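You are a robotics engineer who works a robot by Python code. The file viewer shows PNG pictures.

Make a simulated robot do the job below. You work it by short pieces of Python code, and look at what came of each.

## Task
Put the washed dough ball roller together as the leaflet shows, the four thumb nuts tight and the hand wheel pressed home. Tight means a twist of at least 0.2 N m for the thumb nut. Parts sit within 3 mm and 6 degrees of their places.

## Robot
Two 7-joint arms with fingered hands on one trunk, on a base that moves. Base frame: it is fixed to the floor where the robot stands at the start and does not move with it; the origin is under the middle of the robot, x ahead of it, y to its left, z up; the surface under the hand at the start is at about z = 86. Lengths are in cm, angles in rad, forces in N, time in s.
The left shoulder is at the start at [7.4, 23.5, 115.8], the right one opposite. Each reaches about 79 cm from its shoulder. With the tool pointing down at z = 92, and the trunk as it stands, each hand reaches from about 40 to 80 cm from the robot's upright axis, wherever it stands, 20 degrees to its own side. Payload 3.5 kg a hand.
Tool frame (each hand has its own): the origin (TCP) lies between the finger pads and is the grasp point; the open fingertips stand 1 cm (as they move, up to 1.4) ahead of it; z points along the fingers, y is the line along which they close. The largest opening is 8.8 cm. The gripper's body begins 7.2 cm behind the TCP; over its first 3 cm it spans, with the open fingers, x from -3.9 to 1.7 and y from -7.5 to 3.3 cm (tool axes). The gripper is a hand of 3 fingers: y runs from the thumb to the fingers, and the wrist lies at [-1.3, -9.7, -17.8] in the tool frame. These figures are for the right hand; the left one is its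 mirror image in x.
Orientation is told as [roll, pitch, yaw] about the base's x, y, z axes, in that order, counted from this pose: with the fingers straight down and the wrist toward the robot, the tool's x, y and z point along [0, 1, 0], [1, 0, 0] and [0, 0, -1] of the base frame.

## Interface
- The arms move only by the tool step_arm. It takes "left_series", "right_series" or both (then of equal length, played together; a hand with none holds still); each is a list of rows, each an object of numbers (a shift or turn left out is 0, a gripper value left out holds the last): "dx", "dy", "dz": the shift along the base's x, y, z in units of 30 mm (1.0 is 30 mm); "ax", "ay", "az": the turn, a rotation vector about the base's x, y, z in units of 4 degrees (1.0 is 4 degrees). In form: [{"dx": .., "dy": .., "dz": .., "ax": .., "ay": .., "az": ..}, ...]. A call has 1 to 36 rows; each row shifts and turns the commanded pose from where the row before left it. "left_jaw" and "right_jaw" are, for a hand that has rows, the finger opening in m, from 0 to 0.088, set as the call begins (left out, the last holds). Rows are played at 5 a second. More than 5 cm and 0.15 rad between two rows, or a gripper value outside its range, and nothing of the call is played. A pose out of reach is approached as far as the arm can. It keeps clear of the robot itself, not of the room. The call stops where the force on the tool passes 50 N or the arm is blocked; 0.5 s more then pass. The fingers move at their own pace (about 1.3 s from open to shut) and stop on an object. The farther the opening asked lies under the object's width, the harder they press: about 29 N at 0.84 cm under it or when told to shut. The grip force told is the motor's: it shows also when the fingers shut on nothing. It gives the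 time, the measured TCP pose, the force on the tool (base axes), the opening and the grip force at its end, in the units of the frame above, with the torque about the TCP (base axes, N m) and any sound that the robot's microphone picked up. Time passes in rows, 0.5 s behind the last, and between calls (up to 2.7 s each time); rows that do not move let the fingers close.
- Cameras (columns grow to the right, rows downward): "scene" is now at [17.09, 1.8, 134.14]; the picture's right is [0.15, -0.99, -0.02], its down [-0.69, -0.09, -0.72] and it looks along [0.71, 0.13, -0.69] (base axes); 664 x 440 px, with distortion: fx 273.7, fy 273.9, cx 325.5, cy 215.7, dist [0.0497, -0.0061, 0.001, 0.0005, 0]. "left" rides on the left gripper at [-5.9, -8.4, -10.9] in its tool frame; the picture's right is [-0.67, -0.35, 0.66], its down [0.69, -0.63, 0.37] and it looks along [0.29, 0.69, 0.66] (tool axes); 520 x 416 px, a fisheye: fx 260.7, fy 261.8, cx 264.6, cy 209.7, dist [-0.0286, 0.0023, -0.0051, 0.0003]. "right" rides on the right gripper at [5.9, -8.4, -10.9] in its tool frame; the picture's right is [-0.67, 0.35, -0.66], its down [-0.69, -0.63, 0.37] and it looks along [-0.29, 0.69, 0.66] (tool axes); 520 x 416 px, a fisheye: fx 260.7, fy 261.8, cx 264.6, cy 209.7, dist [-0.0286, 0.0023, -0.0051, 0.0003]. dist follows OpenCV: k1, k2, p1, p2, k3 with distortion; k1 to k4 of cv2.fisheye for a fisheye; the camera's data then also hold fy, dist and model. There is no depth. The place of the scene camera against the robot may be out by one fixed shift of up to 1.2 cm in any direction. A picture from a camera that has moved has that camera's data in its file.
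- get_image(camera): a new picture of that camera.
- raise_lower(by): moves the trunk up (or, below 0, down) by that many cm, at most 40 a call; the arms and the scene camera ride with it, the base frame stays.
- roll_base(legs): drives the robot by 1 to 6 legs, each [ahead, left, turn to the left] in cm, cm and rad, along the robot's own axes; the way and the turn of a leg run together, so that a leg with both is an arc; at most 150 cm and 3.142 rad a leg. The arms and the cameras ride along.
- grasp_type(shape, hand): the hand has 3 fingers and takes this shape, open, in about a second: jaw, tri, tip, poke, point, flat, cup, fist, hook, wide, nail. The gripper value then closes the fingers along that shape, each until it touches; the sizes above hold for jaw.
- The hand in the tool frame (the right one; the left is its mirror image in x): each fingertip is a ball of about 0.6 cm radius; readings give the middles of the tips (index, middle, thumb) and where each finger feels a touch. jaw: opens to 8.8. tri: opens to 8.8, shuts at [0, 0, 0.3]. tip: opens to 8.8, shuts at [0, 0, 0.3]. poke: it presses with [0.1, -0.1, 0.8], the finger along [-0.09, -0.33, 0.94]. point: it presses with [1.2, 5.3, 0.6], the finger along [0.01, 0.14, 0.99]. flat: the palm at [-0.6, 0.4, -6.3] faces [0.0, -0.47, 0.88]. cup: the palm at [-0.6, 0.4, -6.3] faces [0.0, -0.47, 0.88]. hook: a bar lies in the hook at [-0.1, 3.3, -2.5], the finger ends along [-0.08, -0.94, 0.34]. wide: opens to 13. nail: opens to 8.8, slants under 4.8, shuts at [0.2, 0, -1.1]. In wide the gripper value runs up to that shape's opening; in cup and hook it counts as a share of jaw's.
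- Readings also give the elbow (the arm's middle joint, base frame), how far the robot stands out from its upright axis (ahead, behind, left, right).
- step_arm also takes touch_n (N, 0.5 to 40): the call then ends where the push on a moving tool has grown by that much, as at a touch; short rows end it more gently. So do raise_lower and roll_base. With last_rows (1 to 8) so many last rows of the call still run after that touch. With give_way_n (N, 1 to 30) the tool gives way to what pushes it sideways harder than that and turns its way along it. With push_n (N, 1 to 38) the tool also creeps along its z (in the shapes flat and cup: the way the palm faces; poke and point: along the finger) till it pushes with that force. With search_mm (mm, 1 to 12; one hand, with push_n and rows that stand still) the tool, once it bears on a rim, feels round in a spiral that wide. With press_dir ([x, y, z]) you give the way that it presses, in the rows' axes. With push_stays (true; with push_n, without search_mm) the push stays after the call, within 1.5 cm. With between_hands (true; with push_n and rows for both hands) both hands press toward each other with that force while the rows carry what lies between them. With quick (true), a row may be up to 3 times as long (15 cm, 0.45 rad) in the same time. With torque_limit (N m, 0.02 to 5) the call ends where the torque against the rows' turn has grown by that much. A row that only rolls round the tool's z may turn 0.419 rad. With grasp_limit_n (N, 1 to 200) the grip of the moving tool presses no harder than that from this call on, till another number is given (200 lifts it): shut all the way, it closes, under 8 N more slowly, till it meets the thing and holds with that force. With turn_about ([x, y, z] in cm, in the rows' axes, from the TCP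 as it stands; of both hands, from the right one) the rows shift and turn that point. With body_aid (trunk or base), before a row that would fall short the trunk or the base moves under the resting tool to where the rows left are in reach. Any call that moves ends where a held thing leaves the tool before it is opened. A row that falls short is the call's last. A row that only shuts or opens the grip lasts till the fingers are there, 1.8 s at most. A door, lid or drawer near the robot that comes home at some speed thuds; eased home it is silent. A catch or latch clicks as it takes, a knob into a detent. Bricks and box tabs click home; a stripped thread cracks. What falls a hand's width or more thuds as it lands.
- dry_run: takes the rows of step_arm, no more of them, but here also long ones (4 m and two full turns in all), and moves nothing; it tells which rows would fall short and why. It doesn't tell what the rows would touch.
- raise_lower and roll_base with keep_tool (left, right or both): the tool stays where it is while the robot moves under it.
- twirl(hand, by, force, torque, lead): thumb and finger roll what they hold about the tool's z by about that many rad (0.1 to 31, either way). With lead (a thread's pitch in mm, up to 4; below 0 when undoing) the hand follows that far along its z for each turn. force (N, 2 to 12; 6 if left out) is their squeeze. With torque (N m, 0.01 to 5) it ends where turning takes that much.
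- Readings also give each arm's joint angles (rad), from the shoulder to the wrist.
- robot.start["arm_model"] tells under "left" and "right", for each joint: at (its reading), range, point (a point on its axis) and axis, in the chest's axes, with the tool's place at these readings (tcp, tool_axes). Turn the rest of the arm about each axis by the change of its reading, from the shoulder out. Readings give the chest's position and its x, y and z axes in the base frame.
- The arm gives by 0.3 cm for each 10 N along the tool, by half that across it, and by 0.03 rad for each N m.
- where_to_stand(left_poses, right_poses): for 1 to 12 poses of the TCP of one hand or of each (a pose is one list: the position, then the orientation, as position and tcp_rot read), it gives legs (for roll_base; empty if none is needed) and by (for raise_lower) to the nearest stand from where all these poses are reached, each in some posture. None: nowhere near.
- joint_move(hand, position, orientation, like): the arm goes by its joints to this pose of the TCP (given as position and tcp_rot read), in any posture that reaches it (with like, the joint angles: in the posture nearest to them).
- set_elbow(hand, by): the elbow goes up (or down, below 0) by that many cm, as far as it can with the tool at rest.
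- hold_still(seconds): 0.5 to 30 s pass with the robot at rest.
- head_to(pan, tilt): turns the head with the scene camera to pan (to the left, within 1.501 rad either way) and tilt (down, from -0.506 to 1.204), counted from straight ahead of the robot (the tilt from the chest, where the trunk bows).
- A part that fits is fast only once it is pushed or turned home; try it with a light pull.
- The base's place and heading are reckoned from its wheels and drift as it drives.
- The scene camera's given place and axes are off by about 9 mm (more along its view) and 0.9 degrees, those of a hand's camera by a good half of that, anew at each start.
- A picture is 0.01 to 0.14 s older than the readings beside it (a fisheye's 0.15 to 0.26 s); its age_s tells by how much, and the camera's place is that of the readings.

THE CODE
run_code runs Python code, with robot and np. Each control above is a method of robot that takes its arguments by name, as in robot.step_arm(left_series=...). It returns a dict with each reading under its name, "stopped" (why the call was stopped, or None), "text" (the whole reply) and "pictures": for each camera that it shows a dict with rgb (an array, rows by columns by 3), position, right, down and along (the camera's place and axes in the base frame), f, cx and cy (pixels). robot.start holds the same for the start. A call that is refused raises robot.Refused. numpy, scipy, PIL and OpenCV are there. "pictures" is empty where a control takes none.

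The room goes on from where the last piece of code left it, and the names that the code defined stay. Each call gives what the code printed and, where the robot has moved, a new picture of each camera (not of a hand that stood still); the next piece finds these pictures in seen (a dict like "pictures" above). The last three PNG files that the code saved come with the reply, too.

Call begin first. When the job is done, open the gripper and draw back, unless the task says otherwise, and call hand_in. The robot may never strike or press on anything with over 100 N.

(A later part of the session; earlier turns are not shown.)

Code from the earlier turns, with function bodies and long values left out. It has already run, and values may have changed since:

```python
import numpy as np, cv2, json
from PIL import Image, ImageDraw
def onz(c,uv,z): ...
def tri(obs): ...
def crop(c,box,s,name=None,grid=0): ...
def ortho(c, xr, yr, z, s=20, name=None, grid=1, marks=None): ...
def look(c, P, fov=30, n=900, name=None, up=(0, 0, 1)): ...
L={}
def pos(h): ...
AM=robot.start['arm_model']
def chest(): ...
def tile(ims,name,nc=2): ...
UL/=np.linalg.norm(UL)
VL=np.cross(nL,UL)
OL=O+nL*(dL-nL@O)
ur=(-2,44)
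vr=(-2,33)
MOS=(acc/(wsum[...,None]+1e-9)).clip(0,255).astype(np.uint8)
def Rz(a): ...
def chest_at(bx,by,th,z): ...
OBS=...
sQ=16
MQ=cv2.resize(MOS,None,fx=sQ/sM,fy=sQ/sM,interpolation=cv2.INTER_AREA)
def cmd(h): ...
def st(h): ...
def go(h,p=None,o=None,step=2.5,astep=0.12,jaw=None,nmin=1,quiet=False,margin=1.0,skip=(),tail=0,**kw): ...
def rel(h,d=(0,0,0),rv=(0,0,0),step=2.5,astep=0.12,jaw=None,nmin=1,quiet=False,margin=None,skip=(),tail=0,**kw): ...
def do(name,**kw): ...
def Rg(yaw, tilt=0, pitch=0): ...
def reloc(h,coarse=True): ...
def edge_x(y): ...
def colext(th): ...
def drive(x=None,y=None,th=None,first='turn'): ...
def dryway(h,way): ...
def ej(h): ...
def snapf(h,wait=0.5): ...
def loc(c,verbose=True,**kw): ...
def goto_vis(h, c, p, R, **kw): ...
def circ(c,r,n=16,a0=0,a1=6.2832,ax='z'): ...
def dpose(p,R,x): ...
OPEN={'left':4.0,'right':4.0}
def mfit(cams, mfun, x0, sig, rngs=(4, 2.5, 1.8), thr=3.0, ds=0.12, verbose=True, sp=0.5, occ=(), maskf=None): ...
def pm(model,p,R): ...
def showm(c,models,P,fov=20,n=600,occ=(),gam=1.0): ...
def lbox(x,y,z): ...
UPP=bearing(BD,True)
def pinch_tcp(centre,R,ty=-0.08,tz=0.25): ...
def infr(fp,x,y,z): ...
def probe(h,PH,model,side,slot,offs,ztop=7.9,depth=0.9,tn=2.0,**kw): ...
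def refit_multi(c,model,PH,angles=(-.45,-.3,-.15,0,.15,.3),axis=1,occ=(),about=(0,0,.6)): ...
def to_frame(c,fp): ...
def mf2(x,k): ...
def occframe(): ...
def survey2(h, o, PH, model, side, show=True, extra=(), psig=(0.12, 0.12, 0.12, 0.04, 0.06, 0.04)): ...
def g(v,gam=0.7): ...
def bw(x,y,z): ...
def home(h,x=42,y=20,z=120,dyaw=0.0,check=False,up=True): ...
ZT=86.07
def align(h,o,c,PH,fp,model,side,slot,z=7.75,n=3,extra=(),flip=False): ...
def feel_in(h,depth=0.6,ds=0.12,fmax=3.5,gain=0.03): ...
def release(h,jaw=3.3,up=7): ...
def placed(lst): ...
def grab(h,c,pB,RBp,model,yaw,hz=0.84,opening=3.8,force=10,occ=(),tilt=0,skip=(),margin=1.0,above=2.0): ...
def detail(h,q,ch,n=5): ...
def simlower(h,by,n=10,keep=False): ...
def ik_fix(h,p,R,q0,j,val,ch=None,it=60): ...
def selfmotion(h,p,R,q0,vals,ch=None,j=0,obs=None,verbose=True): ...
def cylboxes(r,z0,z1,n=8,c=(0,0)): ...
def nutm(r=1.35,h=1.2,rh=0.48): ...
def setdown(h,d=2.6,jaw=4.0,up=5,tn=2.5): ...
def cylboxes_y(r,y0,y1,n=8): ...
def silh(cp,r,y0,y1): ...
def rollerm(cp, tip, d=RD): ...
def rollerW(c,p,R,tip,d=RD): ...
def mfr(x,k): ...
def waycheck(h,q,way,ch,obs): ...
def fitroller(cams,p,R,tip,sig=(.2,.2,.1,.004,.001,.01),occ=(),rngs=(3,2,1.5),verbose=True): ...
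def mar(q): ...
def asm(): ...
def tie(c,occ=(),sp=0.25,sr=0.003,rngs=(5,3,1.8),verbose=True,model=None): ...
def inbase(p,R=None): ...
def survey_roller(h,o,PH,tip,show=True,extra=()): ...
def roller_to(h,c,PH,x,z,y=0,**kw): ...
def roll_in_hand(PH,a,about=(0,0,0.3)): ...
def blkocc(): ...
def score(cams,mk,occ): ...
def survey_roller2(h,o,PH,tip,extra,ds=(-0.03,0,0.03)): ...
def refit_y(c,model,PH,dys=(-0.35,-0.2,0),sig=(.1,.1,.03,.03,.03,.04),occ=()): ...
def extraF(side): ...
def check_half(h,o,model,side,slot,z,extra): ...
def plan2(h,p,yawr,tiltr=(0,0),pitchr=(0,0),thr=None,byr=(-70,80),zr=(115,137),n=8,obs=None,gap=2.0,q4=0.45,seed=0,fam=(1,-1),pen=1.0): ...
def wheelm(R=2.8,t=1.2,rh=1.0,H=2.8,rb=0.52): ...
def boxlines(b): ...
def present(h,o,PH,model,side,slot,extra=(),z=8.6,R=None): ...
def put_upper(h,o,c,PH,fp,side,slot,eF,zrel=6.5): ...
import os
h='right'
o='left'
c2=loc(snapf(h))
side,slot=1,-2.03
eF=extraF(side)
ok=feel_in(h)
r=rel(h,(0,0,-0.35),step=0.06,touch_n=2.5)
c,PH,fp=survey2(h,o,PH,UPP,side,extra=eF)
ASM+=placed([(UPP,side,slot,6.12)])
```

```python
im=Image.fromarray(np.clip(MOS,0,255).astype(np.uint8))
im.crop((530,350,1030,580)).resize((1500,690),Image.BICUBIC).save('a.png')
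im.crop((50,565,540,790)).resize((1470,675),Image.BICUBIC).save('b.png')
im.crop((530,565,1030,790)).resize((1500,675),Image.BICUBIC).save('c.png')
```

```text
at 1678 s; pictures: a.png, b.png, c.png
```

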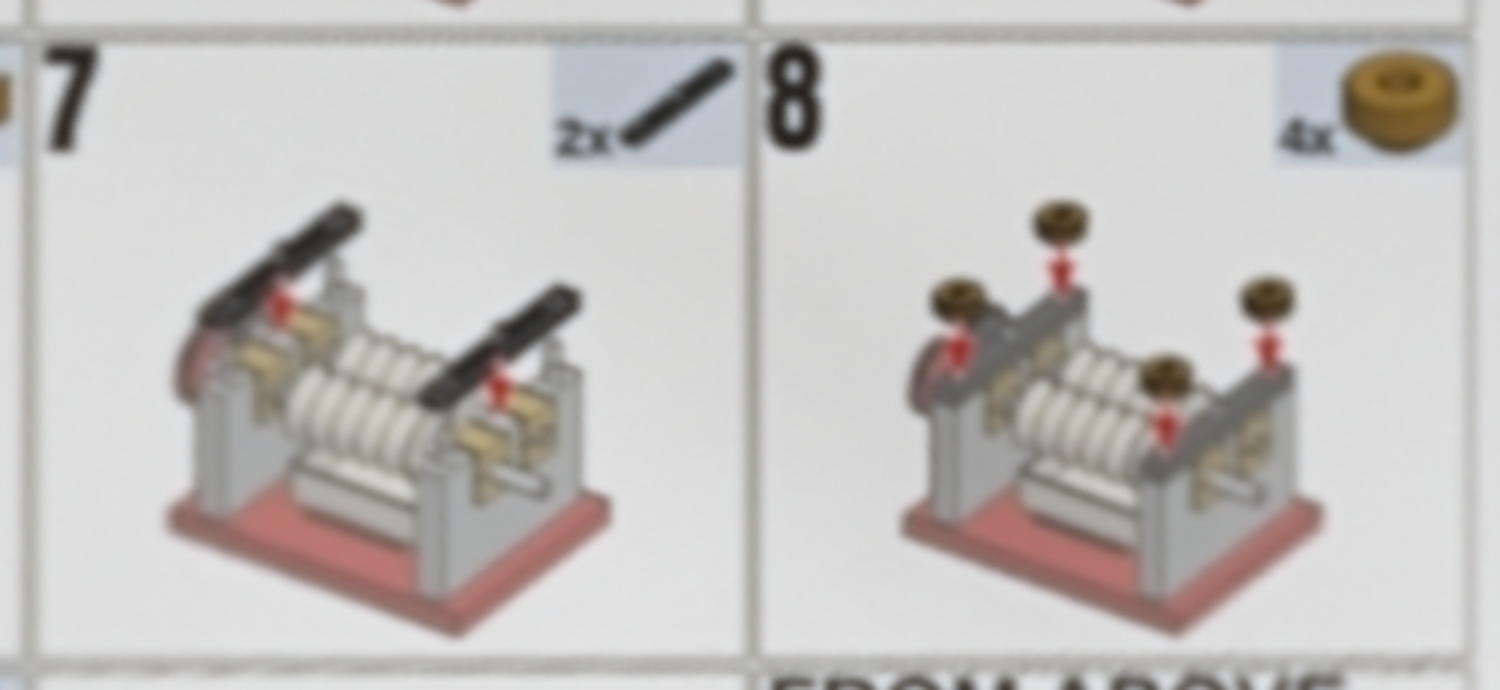

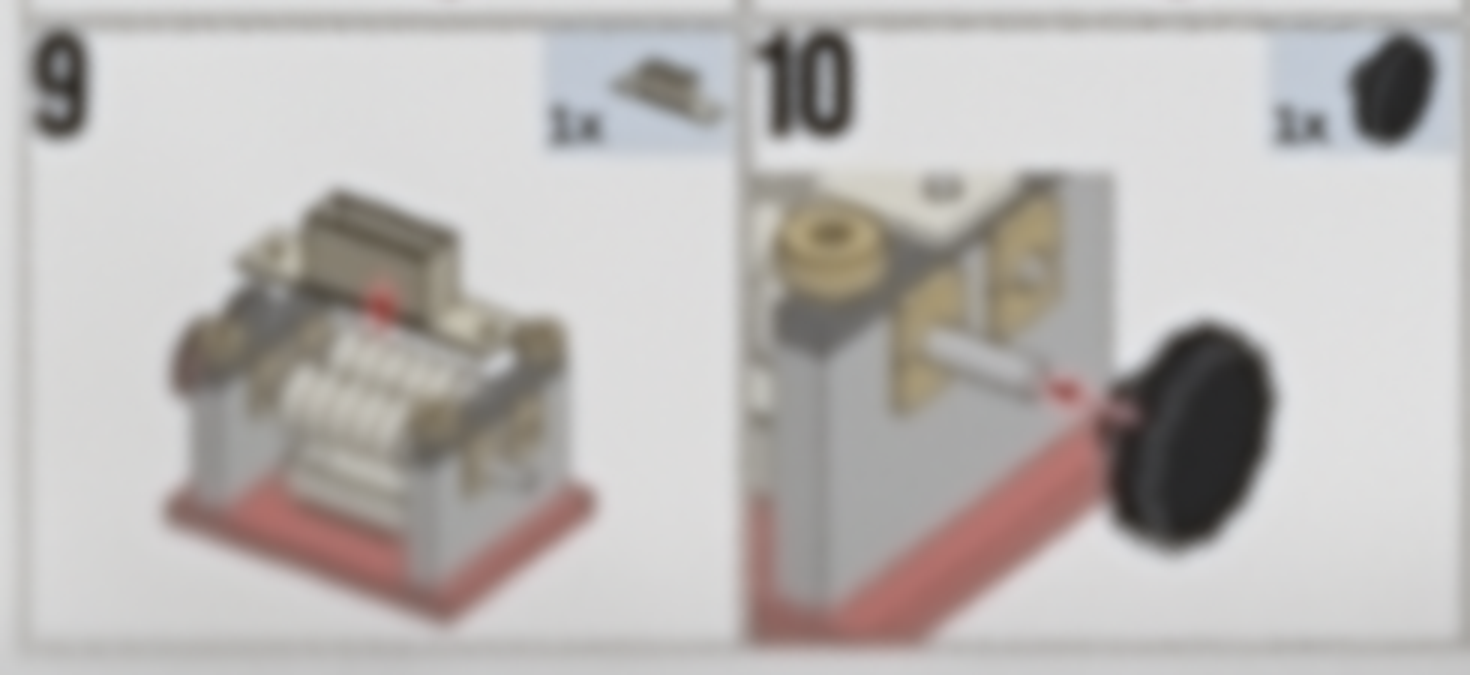

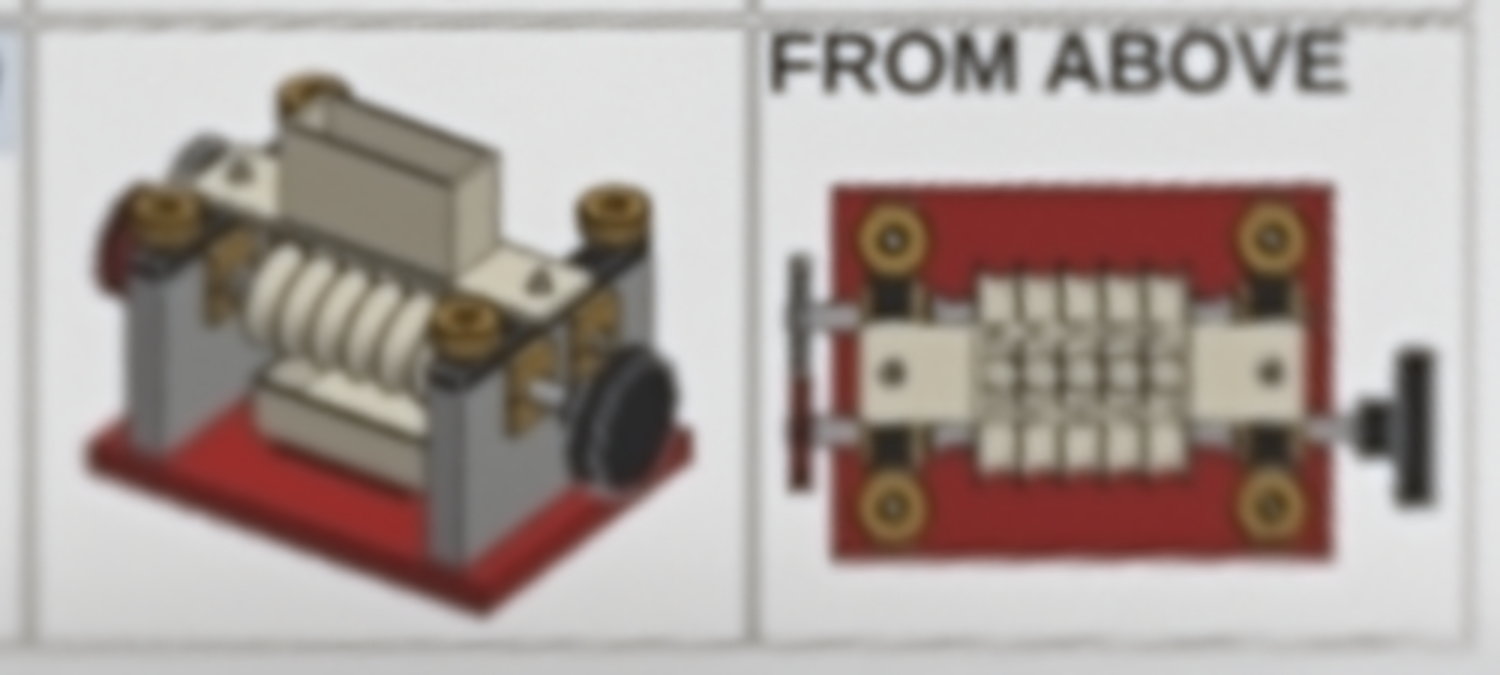

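```python
for k,v in OBS.items(): print(k,np.round(v[0],1),np.round(v[2],1),round(float(np.arctan2(v[1][1,0],v[1][0,0])),2))
```

```text
leaf [64.6  8.8 99.5] [21.  15.   0.2] -1.41
leaf2 [83.6 57.6 99.5] [21.3 15.3  0.2] -1.57
wall [105.3   0.  125. ] [  5. 100. 125.] 0.02
leaf3 [ 87.  -81.7  89.6] [22.  14.8  0.2] -1.53
NR [38.3 11.2 91.6] [0.4 0.4 5.5] 0.0
FR [47.9 11.4 91.6] [0.4 0.4 5.5] 0.0
FL [47.5 25.  91.6] [0.4 0.4 5.5] 0.0
NL [37.9 24.8 91.6] [0.4 0.4 5.5] 0.0
rack0 [ 70.9 -32.4  87. ] [16. 12.  1.] 0.11
rack1 [ 62.7 -33.8  90. ] [ 6.8 11.5  4. ] 0.11
rack2 [ 76.9 -32.2  90.8] [ 5.  11.   4.8] 0.11
rack3 [ 85.5 -33.8  90.6] [0.5 7.  4.6] 0.11
strip [96.  -7.  86.6] [ 2.  12.6  0.6] 0.0
fR [43.1 11.3 91.3] [6.2 0.8 3.8] 0.02
fL [42.8 24.9 91.3] [6.2 0.8 3.8] 0.02
frack [90.6 16.2 87. ] [5.  5.5 1. ] 0.02
gusR [70.1 -2.5 97. ] [ 4.6  0.8 11. ] 0.16
gusL [65.9 22.8 97. ] [ 4.6  0.8 11. ] 0.16
sill [ 100.2 -130.5  102.5] [ 5.8 69.5  3.5] 0.0
board [53.8 51.  87.2] [ 9.8 16.   1.2] 0.0
star [41. 88. 96.] [ 2.  2. 10.] 0.0
mrollers [42.9 18.1 93.4] [4. 4. 2.] 0.02
gears [42.7 28.2 93.4] [4.2 0.5 2.2] 0.02
shaft [41.1  8.5 93.4] [0.6 1.5 0.6] 0.02
wheel [43.5  1.2 87.4] [2.9 2.9 1.4] 0.0
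post1 [44.8 -5.6 87.9] [6.2 0.8 1.9] 0.0
post2 [ 45.  -19.   87.9] [6.2 0.8 1.9] 0.0
rfloor [ 44.8 -12.4  86.2] [6.1 7.5 0.2] 0.0
at 1678 s; pictures: none, as the robot has not moved
```

```python
print(AM['right']['range'])
pb=np.array([69.3,-48,87.3]); q0=np.array(L['right_joint angles']); zc=L['chest position'][2]; print(zc)
def bwat(b,x,y,z): return np.r_[np.array(b[:2])+Rz(b[2])[:2,:2]@[x,y],z]
obs2={k:v for k,v in OBS.items() if k not in('rack0','rack1')}
chn=chest(); 
qh=waycheck(h,q0,[cmd(h),(pos(h)+[0,0,12],cmd(h)[1]),(bw(45,-20,117),Rg(L['base'][2]))],chn,OBS); print(qh[:4],qh[4][-1]); qh=qh[4][-1]
for by in (-35,-45,-55,-65):
  for th in (0.3,0.7,1.0,1.3):
    bx=edge_x(by)-4-colext(th); ch=chest_at(bx,by,th,zc); b=(bx,by,th)
    w=waycheck(h,qh,[(bwat(b,45,-20,117),Rg(th)),(pb+[-6,0,20],Rg(1.6)),(pb+[0,0,10],Rg(1.6)),(pb,Rg(1.6))],ch,obs2)
    print(round(bx,1),by,th,w[:4],w[4][-1])
```

```text
[[-1.15192, 2.96706], [-0.40143, 2.56563], [-2.56563, 2.56563], [0.03491, 2.51327], [-2.86234, 2.86234], [-2.86234, 2.86234], [-3.00197, 3.00197]]
132.78
(np.float64(0.0), 0.33, 0.89, (6.1, 'NL', 29)) [ 1.36  1.27 -1.27  2.19  1.45 -1.5   1.78]
9.3 -35 0.3 (np.float64(0.005), 0.16, 0.85, (1.9, 'rack2', 23)) [ 0.95  0.5  -1.02  0.19  2.49 -1.35 -1.45]
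7.3 -35 0.7 (np.float64(0.001), 0.03, 0.55, (1.8, 'rack2', 23)) [ 0.52  1.22 -1.17  0.98  2.83 -0.91 -1.51]
7.3 -35 1.0 (np.float64(0.314), 0.03, 0.29, (1.8, 'rack2', 23)) [-0.31  1.31 -0.38  1.17  2.74 -0.87 -1.53]
8.7 -35 1.3 (np.float64(0.063), 0.03, 0.9, (1.8, 'rack2', 23)) [-0.64  0.56  0.85  1.27  1.99 -1.54 -1.12]
9.6 -45 0.3 (np.float64(0.056), 0.11, 0.9, (2.0, 'rack2', 23)) [ 1.02  0.32 -1.01  0.15  2.37 -1.24 -1.36]
7.5 -45 0.7 (np.float64(0.001), 0.32, 0.65, (1.8, 'rack2', 23)) [ 0.63  1.08 -1.14  1.01  2.53 -0.81 -1.25]
7.5 -45 1.0 (np.float64(0.048), 0.03, 0.35, (1.8, 'rack2', 23)) [-0.03  1.32 -0.62  1.27  2.56 -0.68 -1.32]
9.0 -45 1.3 (np.float64(0.024), 0.03, 0.0, (1.8, 'rack2', 23)) [ 0.75  1.54 -2.5   1.43  1.06  1.05 -0.06]
9.8 -55 0.3 (np.float64(0.254), 0.11, 0.96, (3.4, 'rack2', 27)) [ 1.06  0.16 -1.07  0.15  2.33 -1.12 -1.26]
7.7 -55 0.7 (np.float64(0.001), 0.36, 0.76, (1.8, 'rack2', 23)) [ 0.74  0.86 -1.08  0.88  2.28 -0.83 -1.02]
7.8 -55 1.0 (np.float64(0.001), 0.13, 0.43, (1.8, 'rack2', 23)) [ 0.5   1.32 -1.24  1.26  2.73 -0.48 -1.34]
9.2 -55 1.3 (np.float64(0.001), 0.06, 0.08, (1.8, 'rack2', 23)) [-0.03  1.59 -1.1   1.48  0.49  0.39  0.63]
10.0 -65 0.3 (np.float64(0.542), 0.03, 1.01, (7.3, 'rack2', 29)) [ 1.09 -0.04 -0.95  0.06  2.1  -1.06 -1.18]
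8.0 -65 0.7 (np.float64(0.001), 0.38, 0.87, (1.8, 'rack2', 23)) [ 0.92  0.51 -0.98  0.41  2.2  -0.94 -1.05]
8.0 -65 1.0 (np.float64(0.001), 0.33, 0.56, (1.8, 'rack2', 23)) [ 0.61  1.09 -1.11  1.08  2.27 -0.57 -0.89]
9.4 -65 1.3 (np.float64(0.001), 0.03, 0.18, (1.8, 'rack2', 23)) [ 0.14  1.44 -0.98  1.41  2.78 -0.26 -1.35]
at 1678 s; pictures: none, as the robot has not moved
```

```python
go(h,pos(h)+[0,0,8],quiet=True)
go(o,pos(o)+[-6,0,10],quiet=True); home('left',x=45,z=117); home('right',x=45,z=117)
print({k:v for k,v in L.items() if 'stands' in k})
do('head_to',pan=-1.45,tilt=1.1); c=snapf('scene'); crop(c,(0,0,664,440),2,'a.png')
```

```text
left p [  7.79  34.   117.  ] rpy [0.0, 0.003, 0.994] F [-0.3, 0.0, 0.4] T [-0.01, 0.01, -0.02] w 1.93 gf 0.1 cl (35.9, 'NL', 29)
   q [1.686, 1.278, -1.665, 2.185, 1.403, -1.276, 1.812] elbow [-25.95  28.84 143.36]
right p [ 41.57  12.51 117.1 ] rpy [-0.003, -0.004, 0.999] F [-0.1, 0.1, 0.3] T [0.04, 0.01, 0.02] w 2.66 gf 0.1 cl (19.8, 'NR', 30)
   q [1.326, 1.279, -1.234, 2.196, 1.445, -1.511, 1.766] elbow [ 51.73 -21.67 137.52]
{'stands out': [50.2, 25.7, 52.3, 53.7]}
at 1690 s; pictures: scene, right, left, a.png
```

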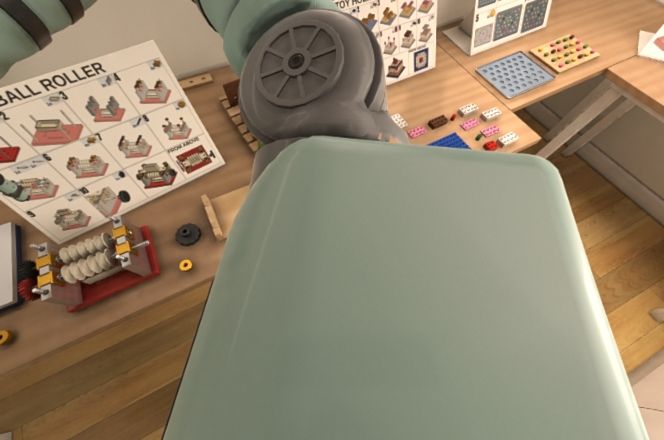

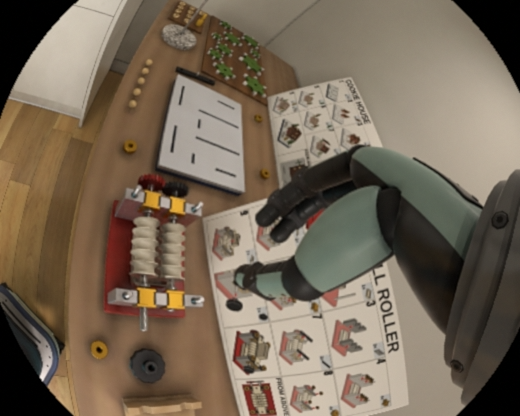

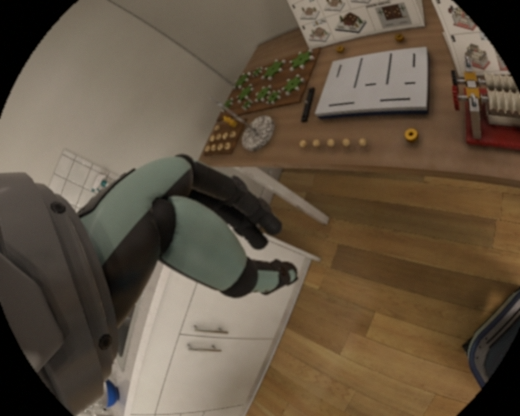

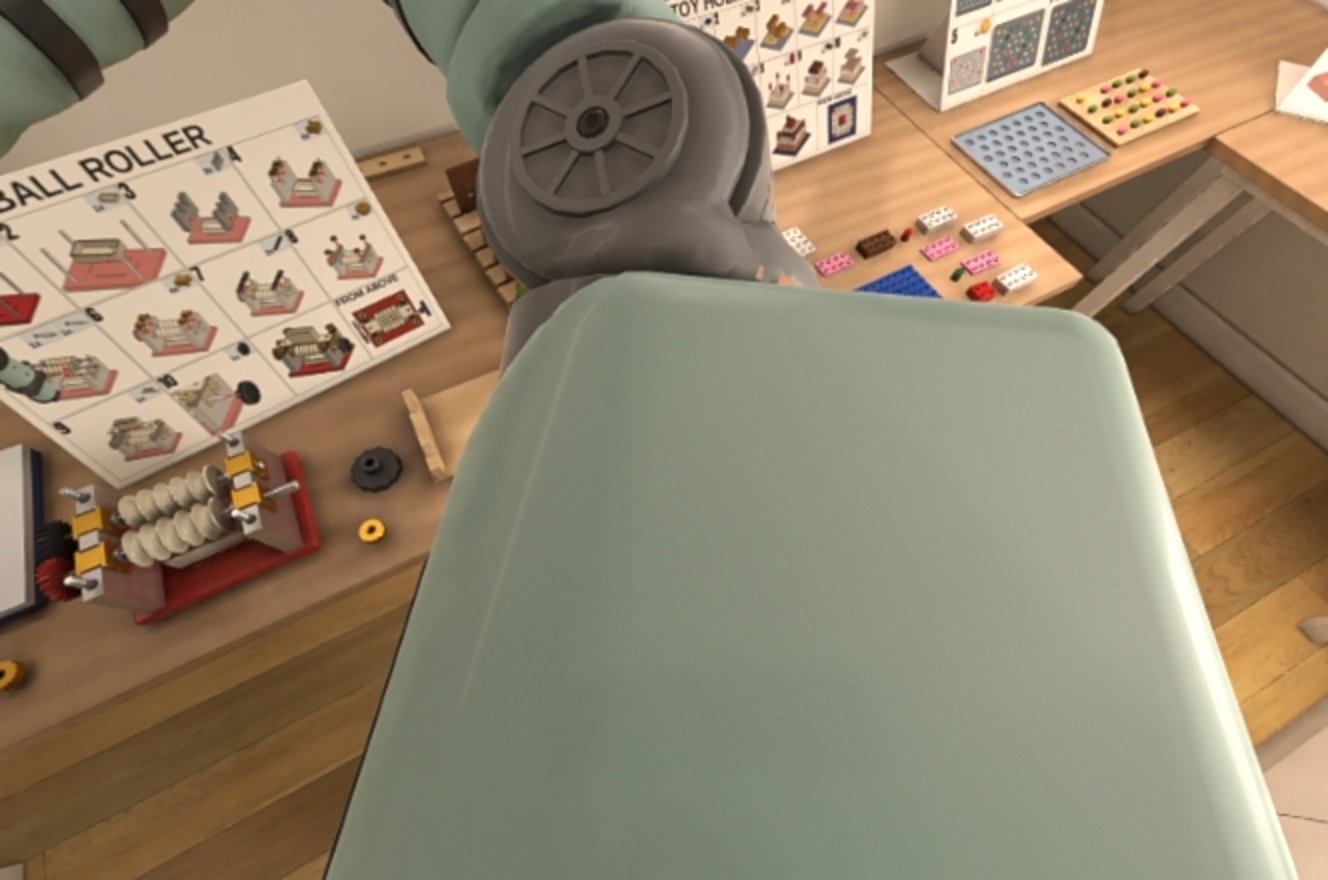

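```python
do('head_to',pan=-0.6,tilt=0.8)
crop(c2,(0,150,260,416),3.5,'a.png',grid=20)
print(onz(c2,[(118,383),(128,380)],0), onz(c2,[(78,285)],10), onz(c2,[(78,285)],20))
print(L['base'])
```

```text
[[ 39.47 -43.35   0.  ]
 [ 43.65 -42.13   0.  ]] [[25.88 -8.26 10.  ]] [[25.8  -9.32 20.  ]]
[  0.12 -14.62   1.  ]
at 1692 s; pictures: scene, a.png
```

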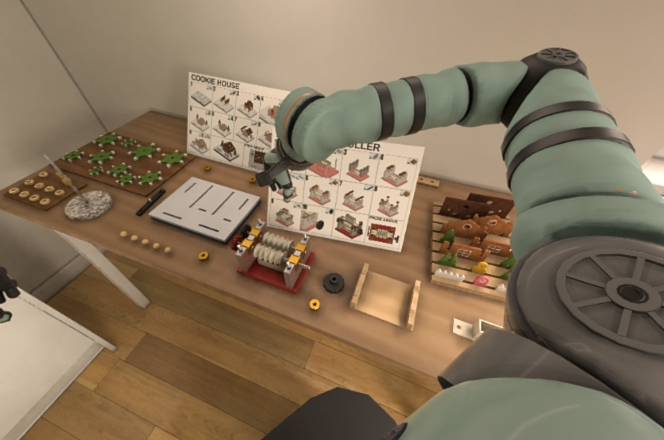

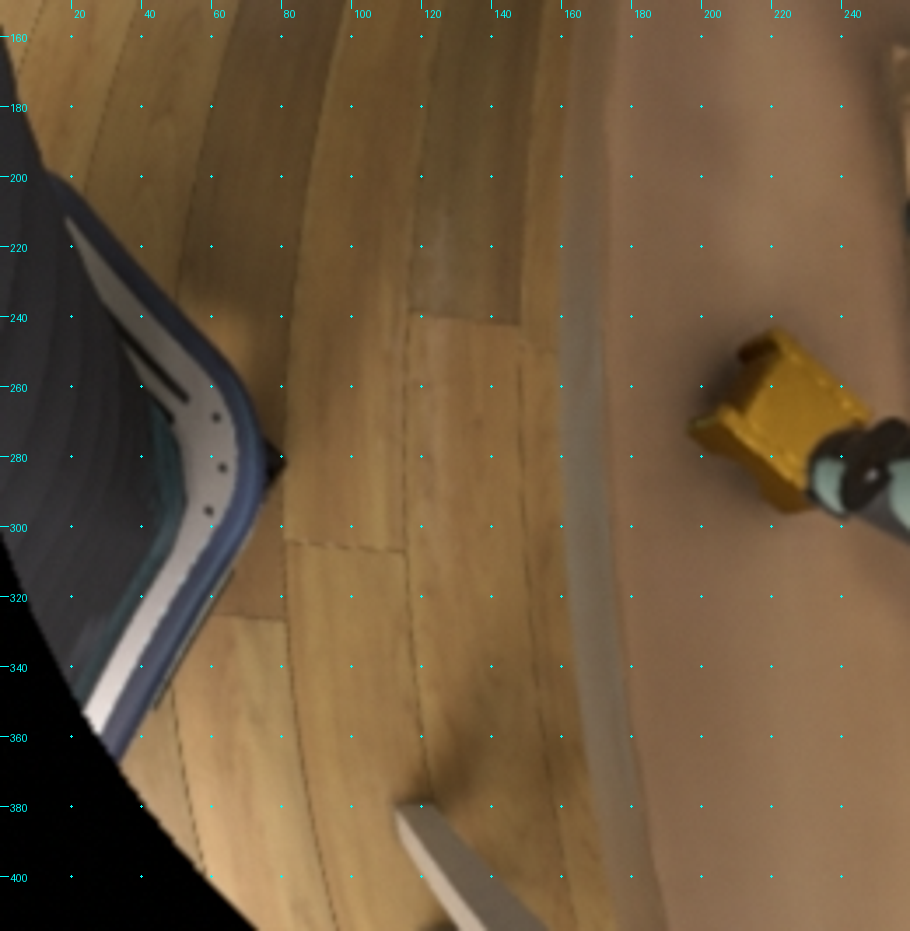

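```python
drive(7,-56,0.75,first='turn'); reloc('right'); print(L['base'])
do('head_to',pan=-0.5,tilt=0.8); c=snapf('scene'); ortho(c,(35,90),(-58,-20),ZT,s=18,name='a.png',grid=2);
```

```text
base [  6.31 -55.71   0.75] gap 5.4 None
reloc right n 201 rms 0.13 [-0.25  0.19 -0.01] [-0.14  0.06 -0.24]
W [-0.736, 1.327, -0.0269] base [  6.   -55.35   0.74]
[  6.   -55.35   0.74]
at 1698 s; pictures: scene, right, left, a.png
```

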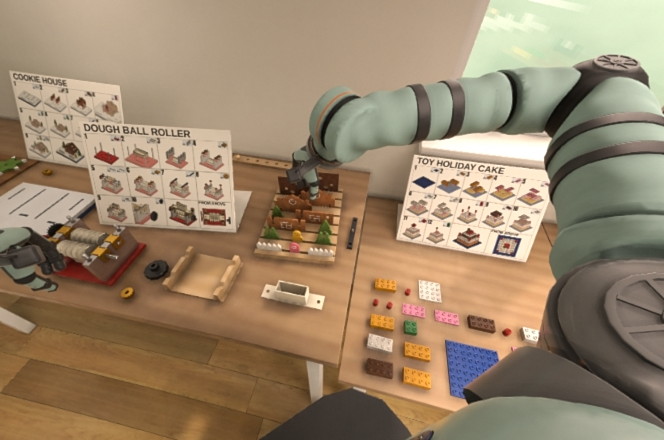

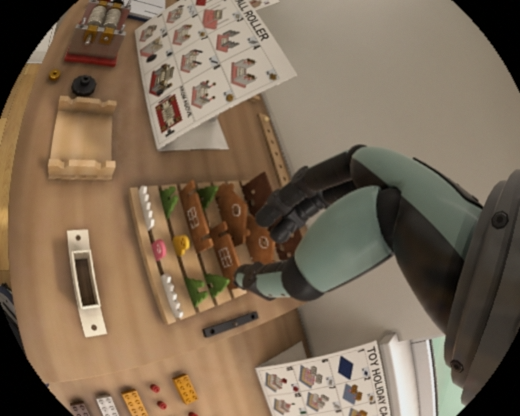

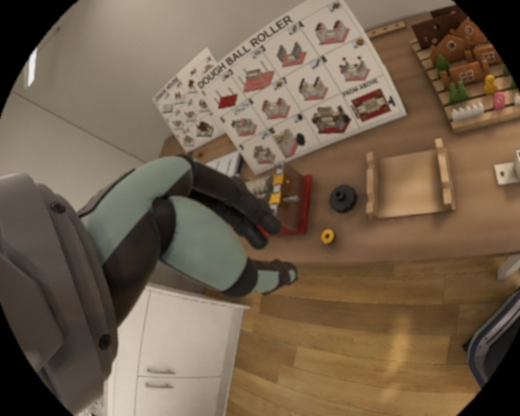

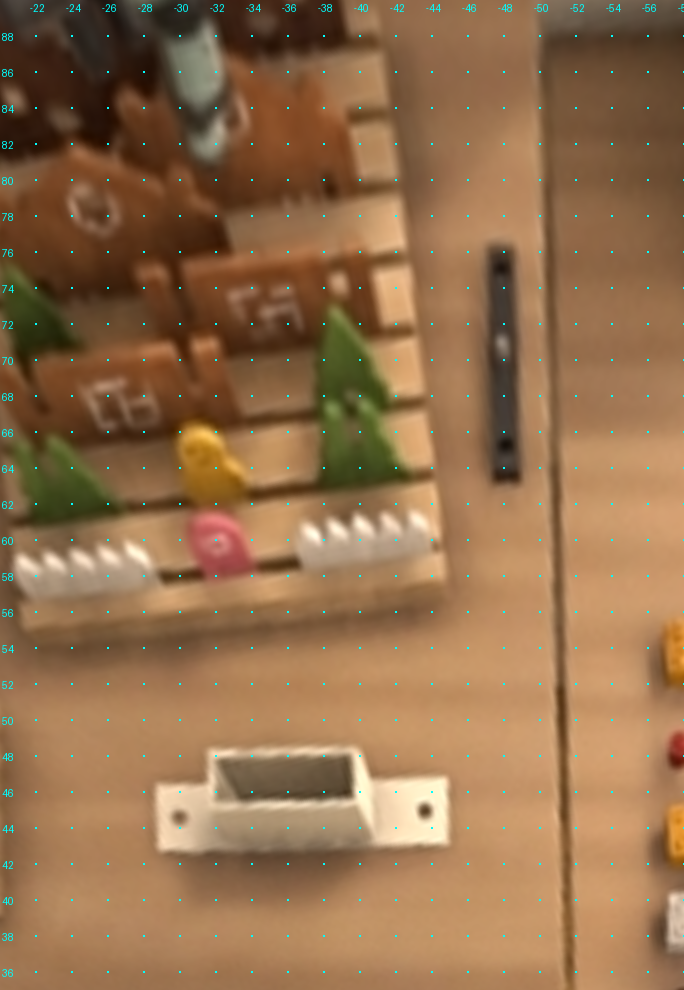

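```python
print(onz(c,[(340,380),(460,410)],76))
way=[((63,-48,107),Rg(1.6)),((69.8,-47.9,97),Rg(1.6)),((69.8,-47.9,87.2),Rg(1.6))]
dryway(h,way);
```

```text
[[ 31.72 -52.54  76.  ]
 [ 32.95 -79.88  76.  ]]
10 ['every row is in reach']
   [ 63 -48 107] (12.5, 'rack1', 29) err 0.0 q [ 0.92  1.42 -1.14  1.67  2.13 -0.83 -0.39]
   [ 69.8 -47.9  97. ] (2.7, 'rack1', 29) err 0.0 q [ 0.81  1.11 -1.08  1.12  2.29 -0.91 -0.8 ]
   [ 69.8 -47.9  87.2] (-1.3, 'rack1', 23) err 0.0 q [ 0.74  0.83 -1.01  0.72  2.35 -0.92 -1.11]
at 1698 s; pictures: scene
```

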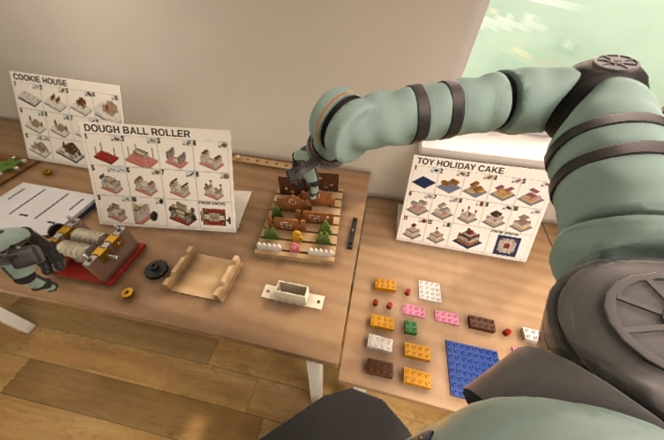

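```python
go(h,*way[0],quiet=True); c1=loc(snapf(h))
go(h,(69.8,-47.9,97),Rg(1.6),step=1.5); c2=loc(snapf(h)); ej(h)
tile([g(look(c,(69.8,-47.9,86.5),45,700),0.6) for c in (c1,c2)],'a.png')
```

```text
locate n 75 rms 0.36 dp [-0.14  0.03  0.04] dr(deg) [ 0.01 -0.07 -0.21]
right p [ 69.83 -47.77  97.03] rpy [-0.001, 0.005, 1.602] F [-0.5, 0.1, -0.4] T [-0.03, -0.03, 0.0] w 2.66 gf 0.0 cl (2.8, 'rack1', 29)
locate n 24 rms 0.33 dp [0.02 0.01 0.08] dr(deg) [-0.09 -0.05  0.06]
   q [0.817, 1.114, -1.075, 1.134, 2.278, -0.908, -0.787] elbow [ 52.32 -76.56 125.51]
at 1704 s; pictures: scene, right, a.png
```

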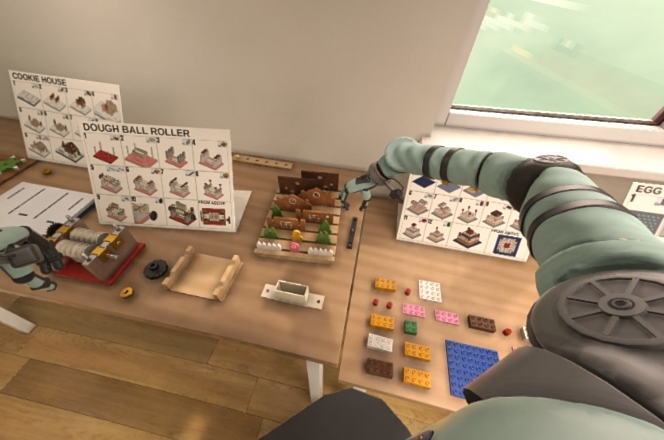

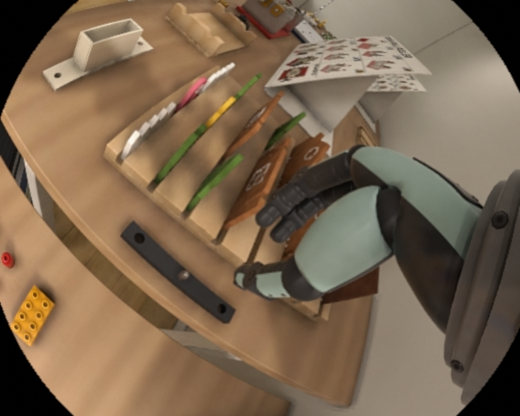

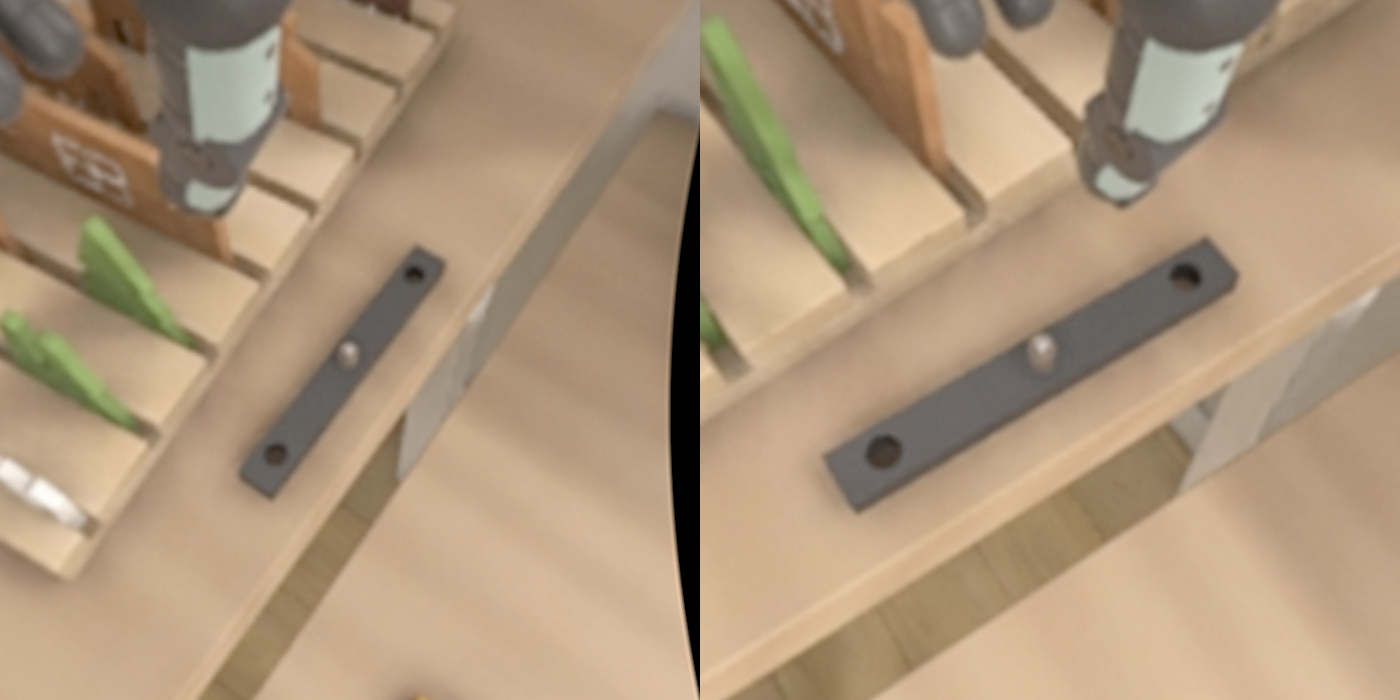

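```python
def barm(L_=12.4,W_=1.6,T=0.6,rh=0.46,xh=4.815,rp=0.3,hp=1.2):
    a,w=L_/2,W_/2; cs=[(-a,-w),(a,-w),(a,w),(-a,w)]
    sg=[[(*cs[i],z),(*cs[(i+1)%4],z)] for i in range(4) for z in (0,T)]+[[(*p,0),(*p,T)] for p in cs]
    sg+=[circ((s*xh,0,T),rh,16) for s in(-1,1)]
    return sg,[lbox((-a,a),(-w,w),(0,T)),lbox((-rp,rp),(-rp,rp),(T,T+hp))]
v1,v2=[look(c,(69.8,-47.9,86.5),45,700) for c in (c1,c2)]
for nm,a,b in [('holeN',(276,455),(184,452)),('holeF',(414,274),(485,276)),('pintop',(347,346),(341,343)),('tree top',(92,220),(12,22)),('wall bottom',(229,260),(243,170)),('rackslot',(208,356),(170,288))]:
    print(nm,tri([(v1,a),(v2,b)]))
pN,pF=onz(v2,[(184,452),(485,276)],ZT+0.6); pB=(pN+pF)/2; pB[2]=ZT; RBp=Rz(np.arctan2(*(pF-pN)[1::-1])); print(pN,pF,np.linalg.norm(pF-pN))
mf=lambda x,k: pm(barm(x[6],x[7],x[8],x[9],x[10]),*dpose(pB,RBp,x[:6]))
x=mfit([c1,c2],mf,np.r_[np.zeros(6),12.4,1.6,0.6,0.46,4.815],[.3,.3,.1,.004,.004,.05,.5,.2,.2,.1,.1],rngs=(4,2.5,1.8))
tile([showm(c,[mf(x,0)],pB,40,700,gam=.6) for c in (c1,c2)],'a.png')
```

```text
holeN (array([ 64.52, -48.23,  86.54]), [array([-0.4, -0.9]), array([0. , 1.5])])
holeF (array([ 74.23, -48.07,  86.74]), [array([ 0.2, -1.2]), array([-0.8,  1.7])])
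pintop (array([ 69.46, -48.03,  87.5 ]), [array([0. , 0.3]), array([ 0.1, -0.4])])
tree top (array([ 65.72, -40.29,  93.99]), [array([ 0.1, -0.9]), array([-0.5,  1.3])])
wall bottom (array([ 69.92, -41.64,  87.43]), [array([ 0.1, -1.5]), array([-0.8,  2. ])])
rackslot (array([ 66.48, -43.04,  85.67]), [array([-0.1, -1.1]), array([-0.3,  1.4])])
[ 64.54 -48.25  86.67] [ 74.31 -48.01  86.67] 9.778675304080538
mfit n 797 of 810 med|r| 0.20 x [0.074, 0.036, 0.036, 0.0, -0.001, -0.005, 12.857, 1.939, 0.078, 0.436, 4.905]
at 1704 s; pictures: a.png
```

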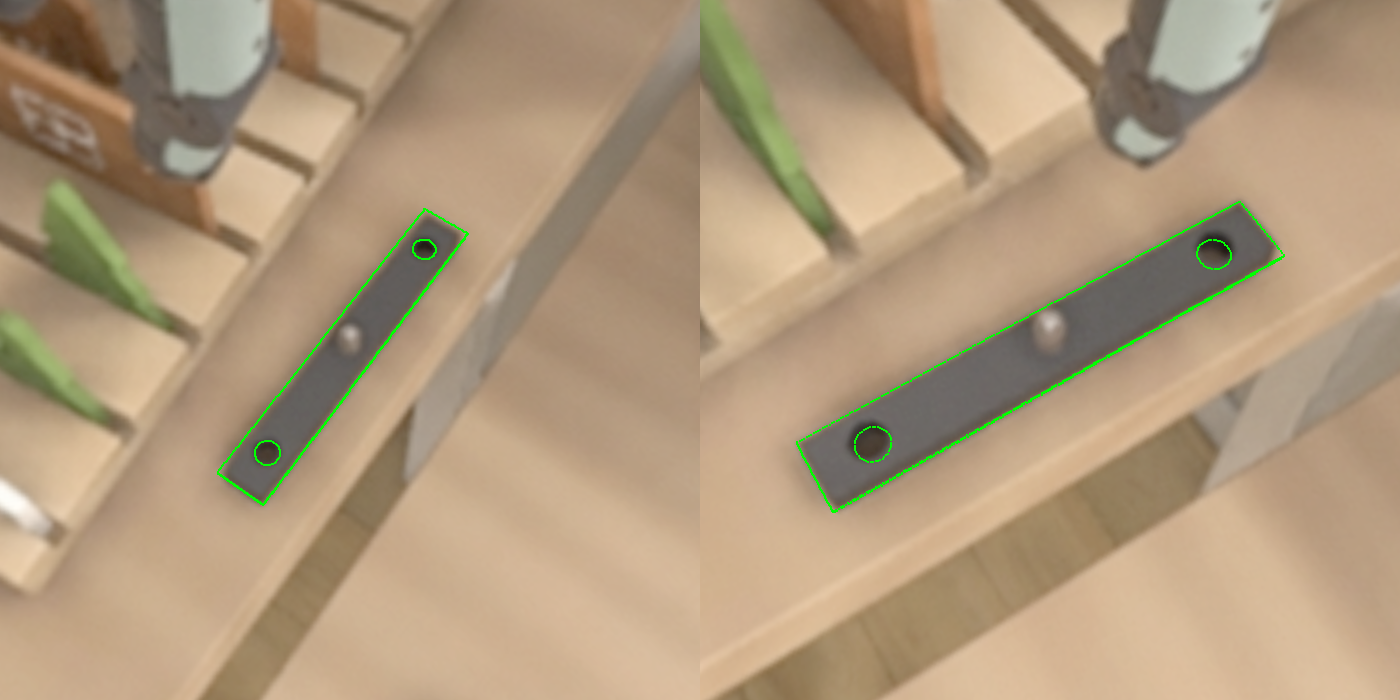

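```python
def shrink(k,d):
    c_,R_,hs=OBS[k]; OBS[k]=(c_+R_@[0,d/2,0],R_,hs-np.array([0,d/2,0]))
shrink('rack1',2.5); shrink('rack0',1.0); OBS['rack0'][2][2]=0.7; OBS['rack0'][0][2]=86.8
def boxsil(cp,p,R,lo,hi):
    # silhouette edges of a box seen from cp
    o=R.T@(np.array(cp)-p); lo,hi=np.array(lo,float),np.array(hi,float); B=[lo,hi]; out=[]
    fr=lambda ax,s:(o[ax]>hi[ax]) if s else (o[ax]<lo[ax])
    for ax in range(3):
        a,b=[i for i in range(3) if i!=ax]
        for s in(0,1):
            for t in(0,1):
                if fr(a,s)!=fr(b,t):
                    e=np.zeros((2,3)); e[:,a]=B[s][a]; e[:,b]=B[t][b]; e[:,ax]=lo[ax],hi[ax]; out.append(e)
    return out
def barS(cp,p,R,L_=12.4,W_=1.5,T=0.6,rh=0.45,xh=4.815,rp=0.3,hp=0.9):
    a,w=L_/2,W_/2
    return boxsil(cp,p,R,(-a,-w,0),(a,w,T))+[circ((s*xh,0,T),rh,16) for s in(-1,1)],[lbox((-a,a),(-w,w),(0,T)),lbox((-rp,rp),(-rp,rp),(T,T+hp))]
goto_vis(h,c2,(69.4,-48.1,91.5),Rg(1.59),step=1,margin=1.0); c3=loc(snapf(h))
cams=[c1,c2,c3]; pB=np.array([69.42,-48.13,ZT]); RBp=Rz(0.02)
mf=lambda x,k: pm(barS(cams[k]['position'],pB,RBp,x[6],x[7],x[8],x[9],x[10]),*dpose(pB,RBp,x[:6]))
x=mfit(cams,mf,np.r_[np.zeros(6),12.4,1.5,0.6,0.46,4.815],[.3,.3,.15,.004,.004,.05,.5,.3,.3,.1,.02],rngs=(4,2.5,1.8))
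tile([showm(cams[k],[mf(x,k)],pB,50,800,gam=.5) for k in (1,2)],'a.png')
g(look(c3,pB+[-3,0,0.3],28,1000),0.45).save('b.png')
```

```text
right p [ 69.44 -48.03  91.38] rpy [-0.0, -0.004, 1.592] F [0.1, 0.6, -0.3] T [0.01, -0.05, -0.02] w 2.66 gf 0.0 cl (2.0, 'rack1', 27)
locate n 13 rms 0.30 dp [-0.12 -0.09 -0.02] dr(deg) [ 0.05  0.01 -0.01]
mfit n 853 of 855 med|r| 0.23 x [-0.068, -0.015, -0.313, 0.0, -0.002, -0.001, 12.549, 1.629, 0.905, 0.462, 4.832]
Traceback (most recent call last):
  File "code257", line 23, in <module>
    g(look(c3,pB+[-3,0,0.3],28,1000),0.45).save('b.png')
    ^^^^^^^^^^^^^^^^^^^^^^^^^^^^^^^^^^^^^^^^^^^
AttributeError: 'numpy.ndarray' object has no attribute 'save'. Did you mean: 'ravel'?
at 1706 s; pictures: scene, right, a.png
```

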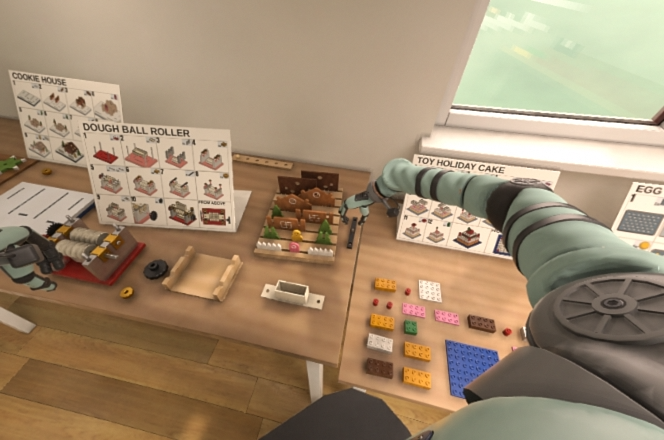

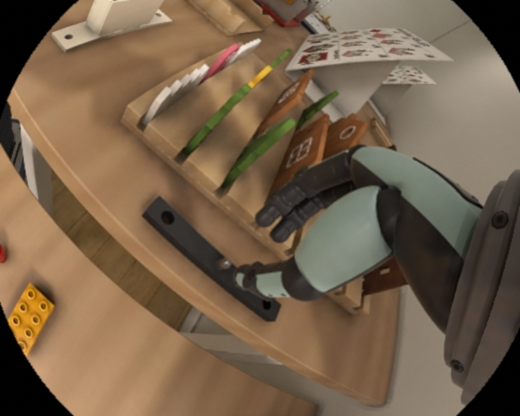

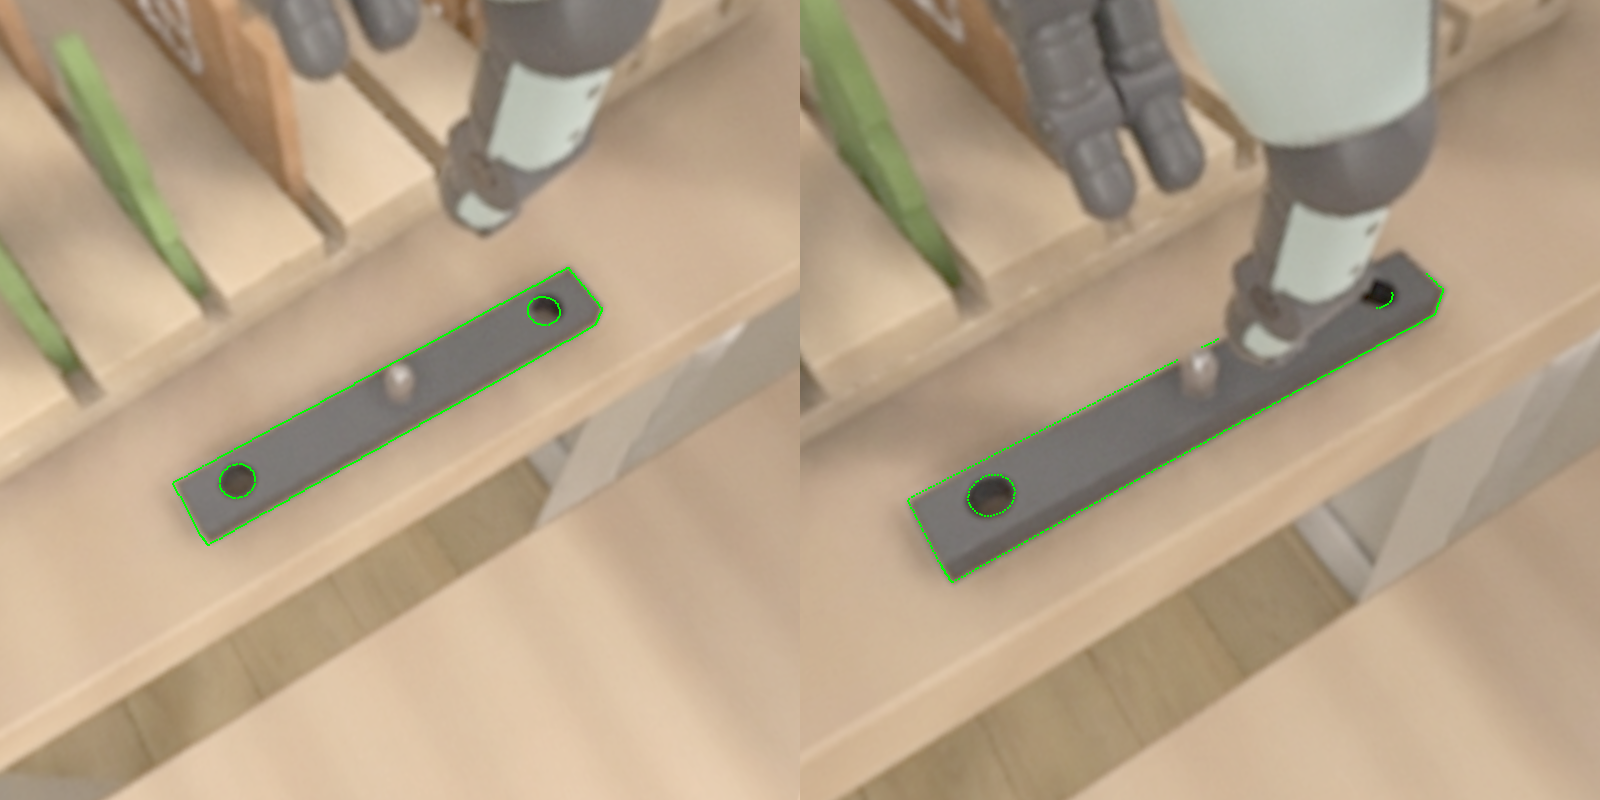

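```python
pB,RBp=dpose(pB,RBp,x[:6]); print(pB,RBp[:,0])
BD=dict(L_=12.5,W_=1.6,T=0.85,rh=0.46,xh=4.815)
def fitbar(cams,p,R,sig=(.2,.2,.1,.004,.004,.03),occ=(),rngs=(4,2.5,1.8),verbose=True,thr=3.0):
    x=mfit(cams,lambda x,k: pm(barS(cams[k]['position'],p,R,**BD),*dpose(p,R,x)),np.zeros(6),sig,rngs=rngs,occ=occ,verbose=verbose,thr=thr); return dpose(p,R,x)
def barW(c,p,R): return pm(barS(c['position'],p,R,**BD),p,R)
yaw=np.arctan2(RBp[1,0],RBp[0,0])+np.pi/2; R=Rg(yaw)
OPEN[h]=2.8
goto_vis(h,c3,np.r_[pinch_tcp(pB,R)[:2],88.3],R,jaw=2.8,step=0.6,margin=0.3)
c4=snapf(h); p4,R4=fitbar([c4],pB,RBp,sig=(.2,.2,.03,.004,.004,.03)); print(c4['R'].T@(p4-c4['tcp']))
showm(c4,[barW(c4,p4,R4)],pB,60,900,gam=.5).save('a.png')
```

```text
[ 69.35 -48.15  85.76] [1.   0.02 0.  ]
right p [ 69.41 -47.94  88.38] rpy [0.006, -0.001, 1.587] F [-0.5, -0.3, 0.6] T [0.02, 0.03, -0.01] w 2.7 gf 0.0 cl (1.7, 'rack1', 23)
mfit n 149 of 149 med|r| 0.51 x [0.11, 0.168, 0.015, 0.0, 0.001, -0.001]
[-0.07  0.02  2.54]
at 1708 s; pictures: scene, right, a.png
```

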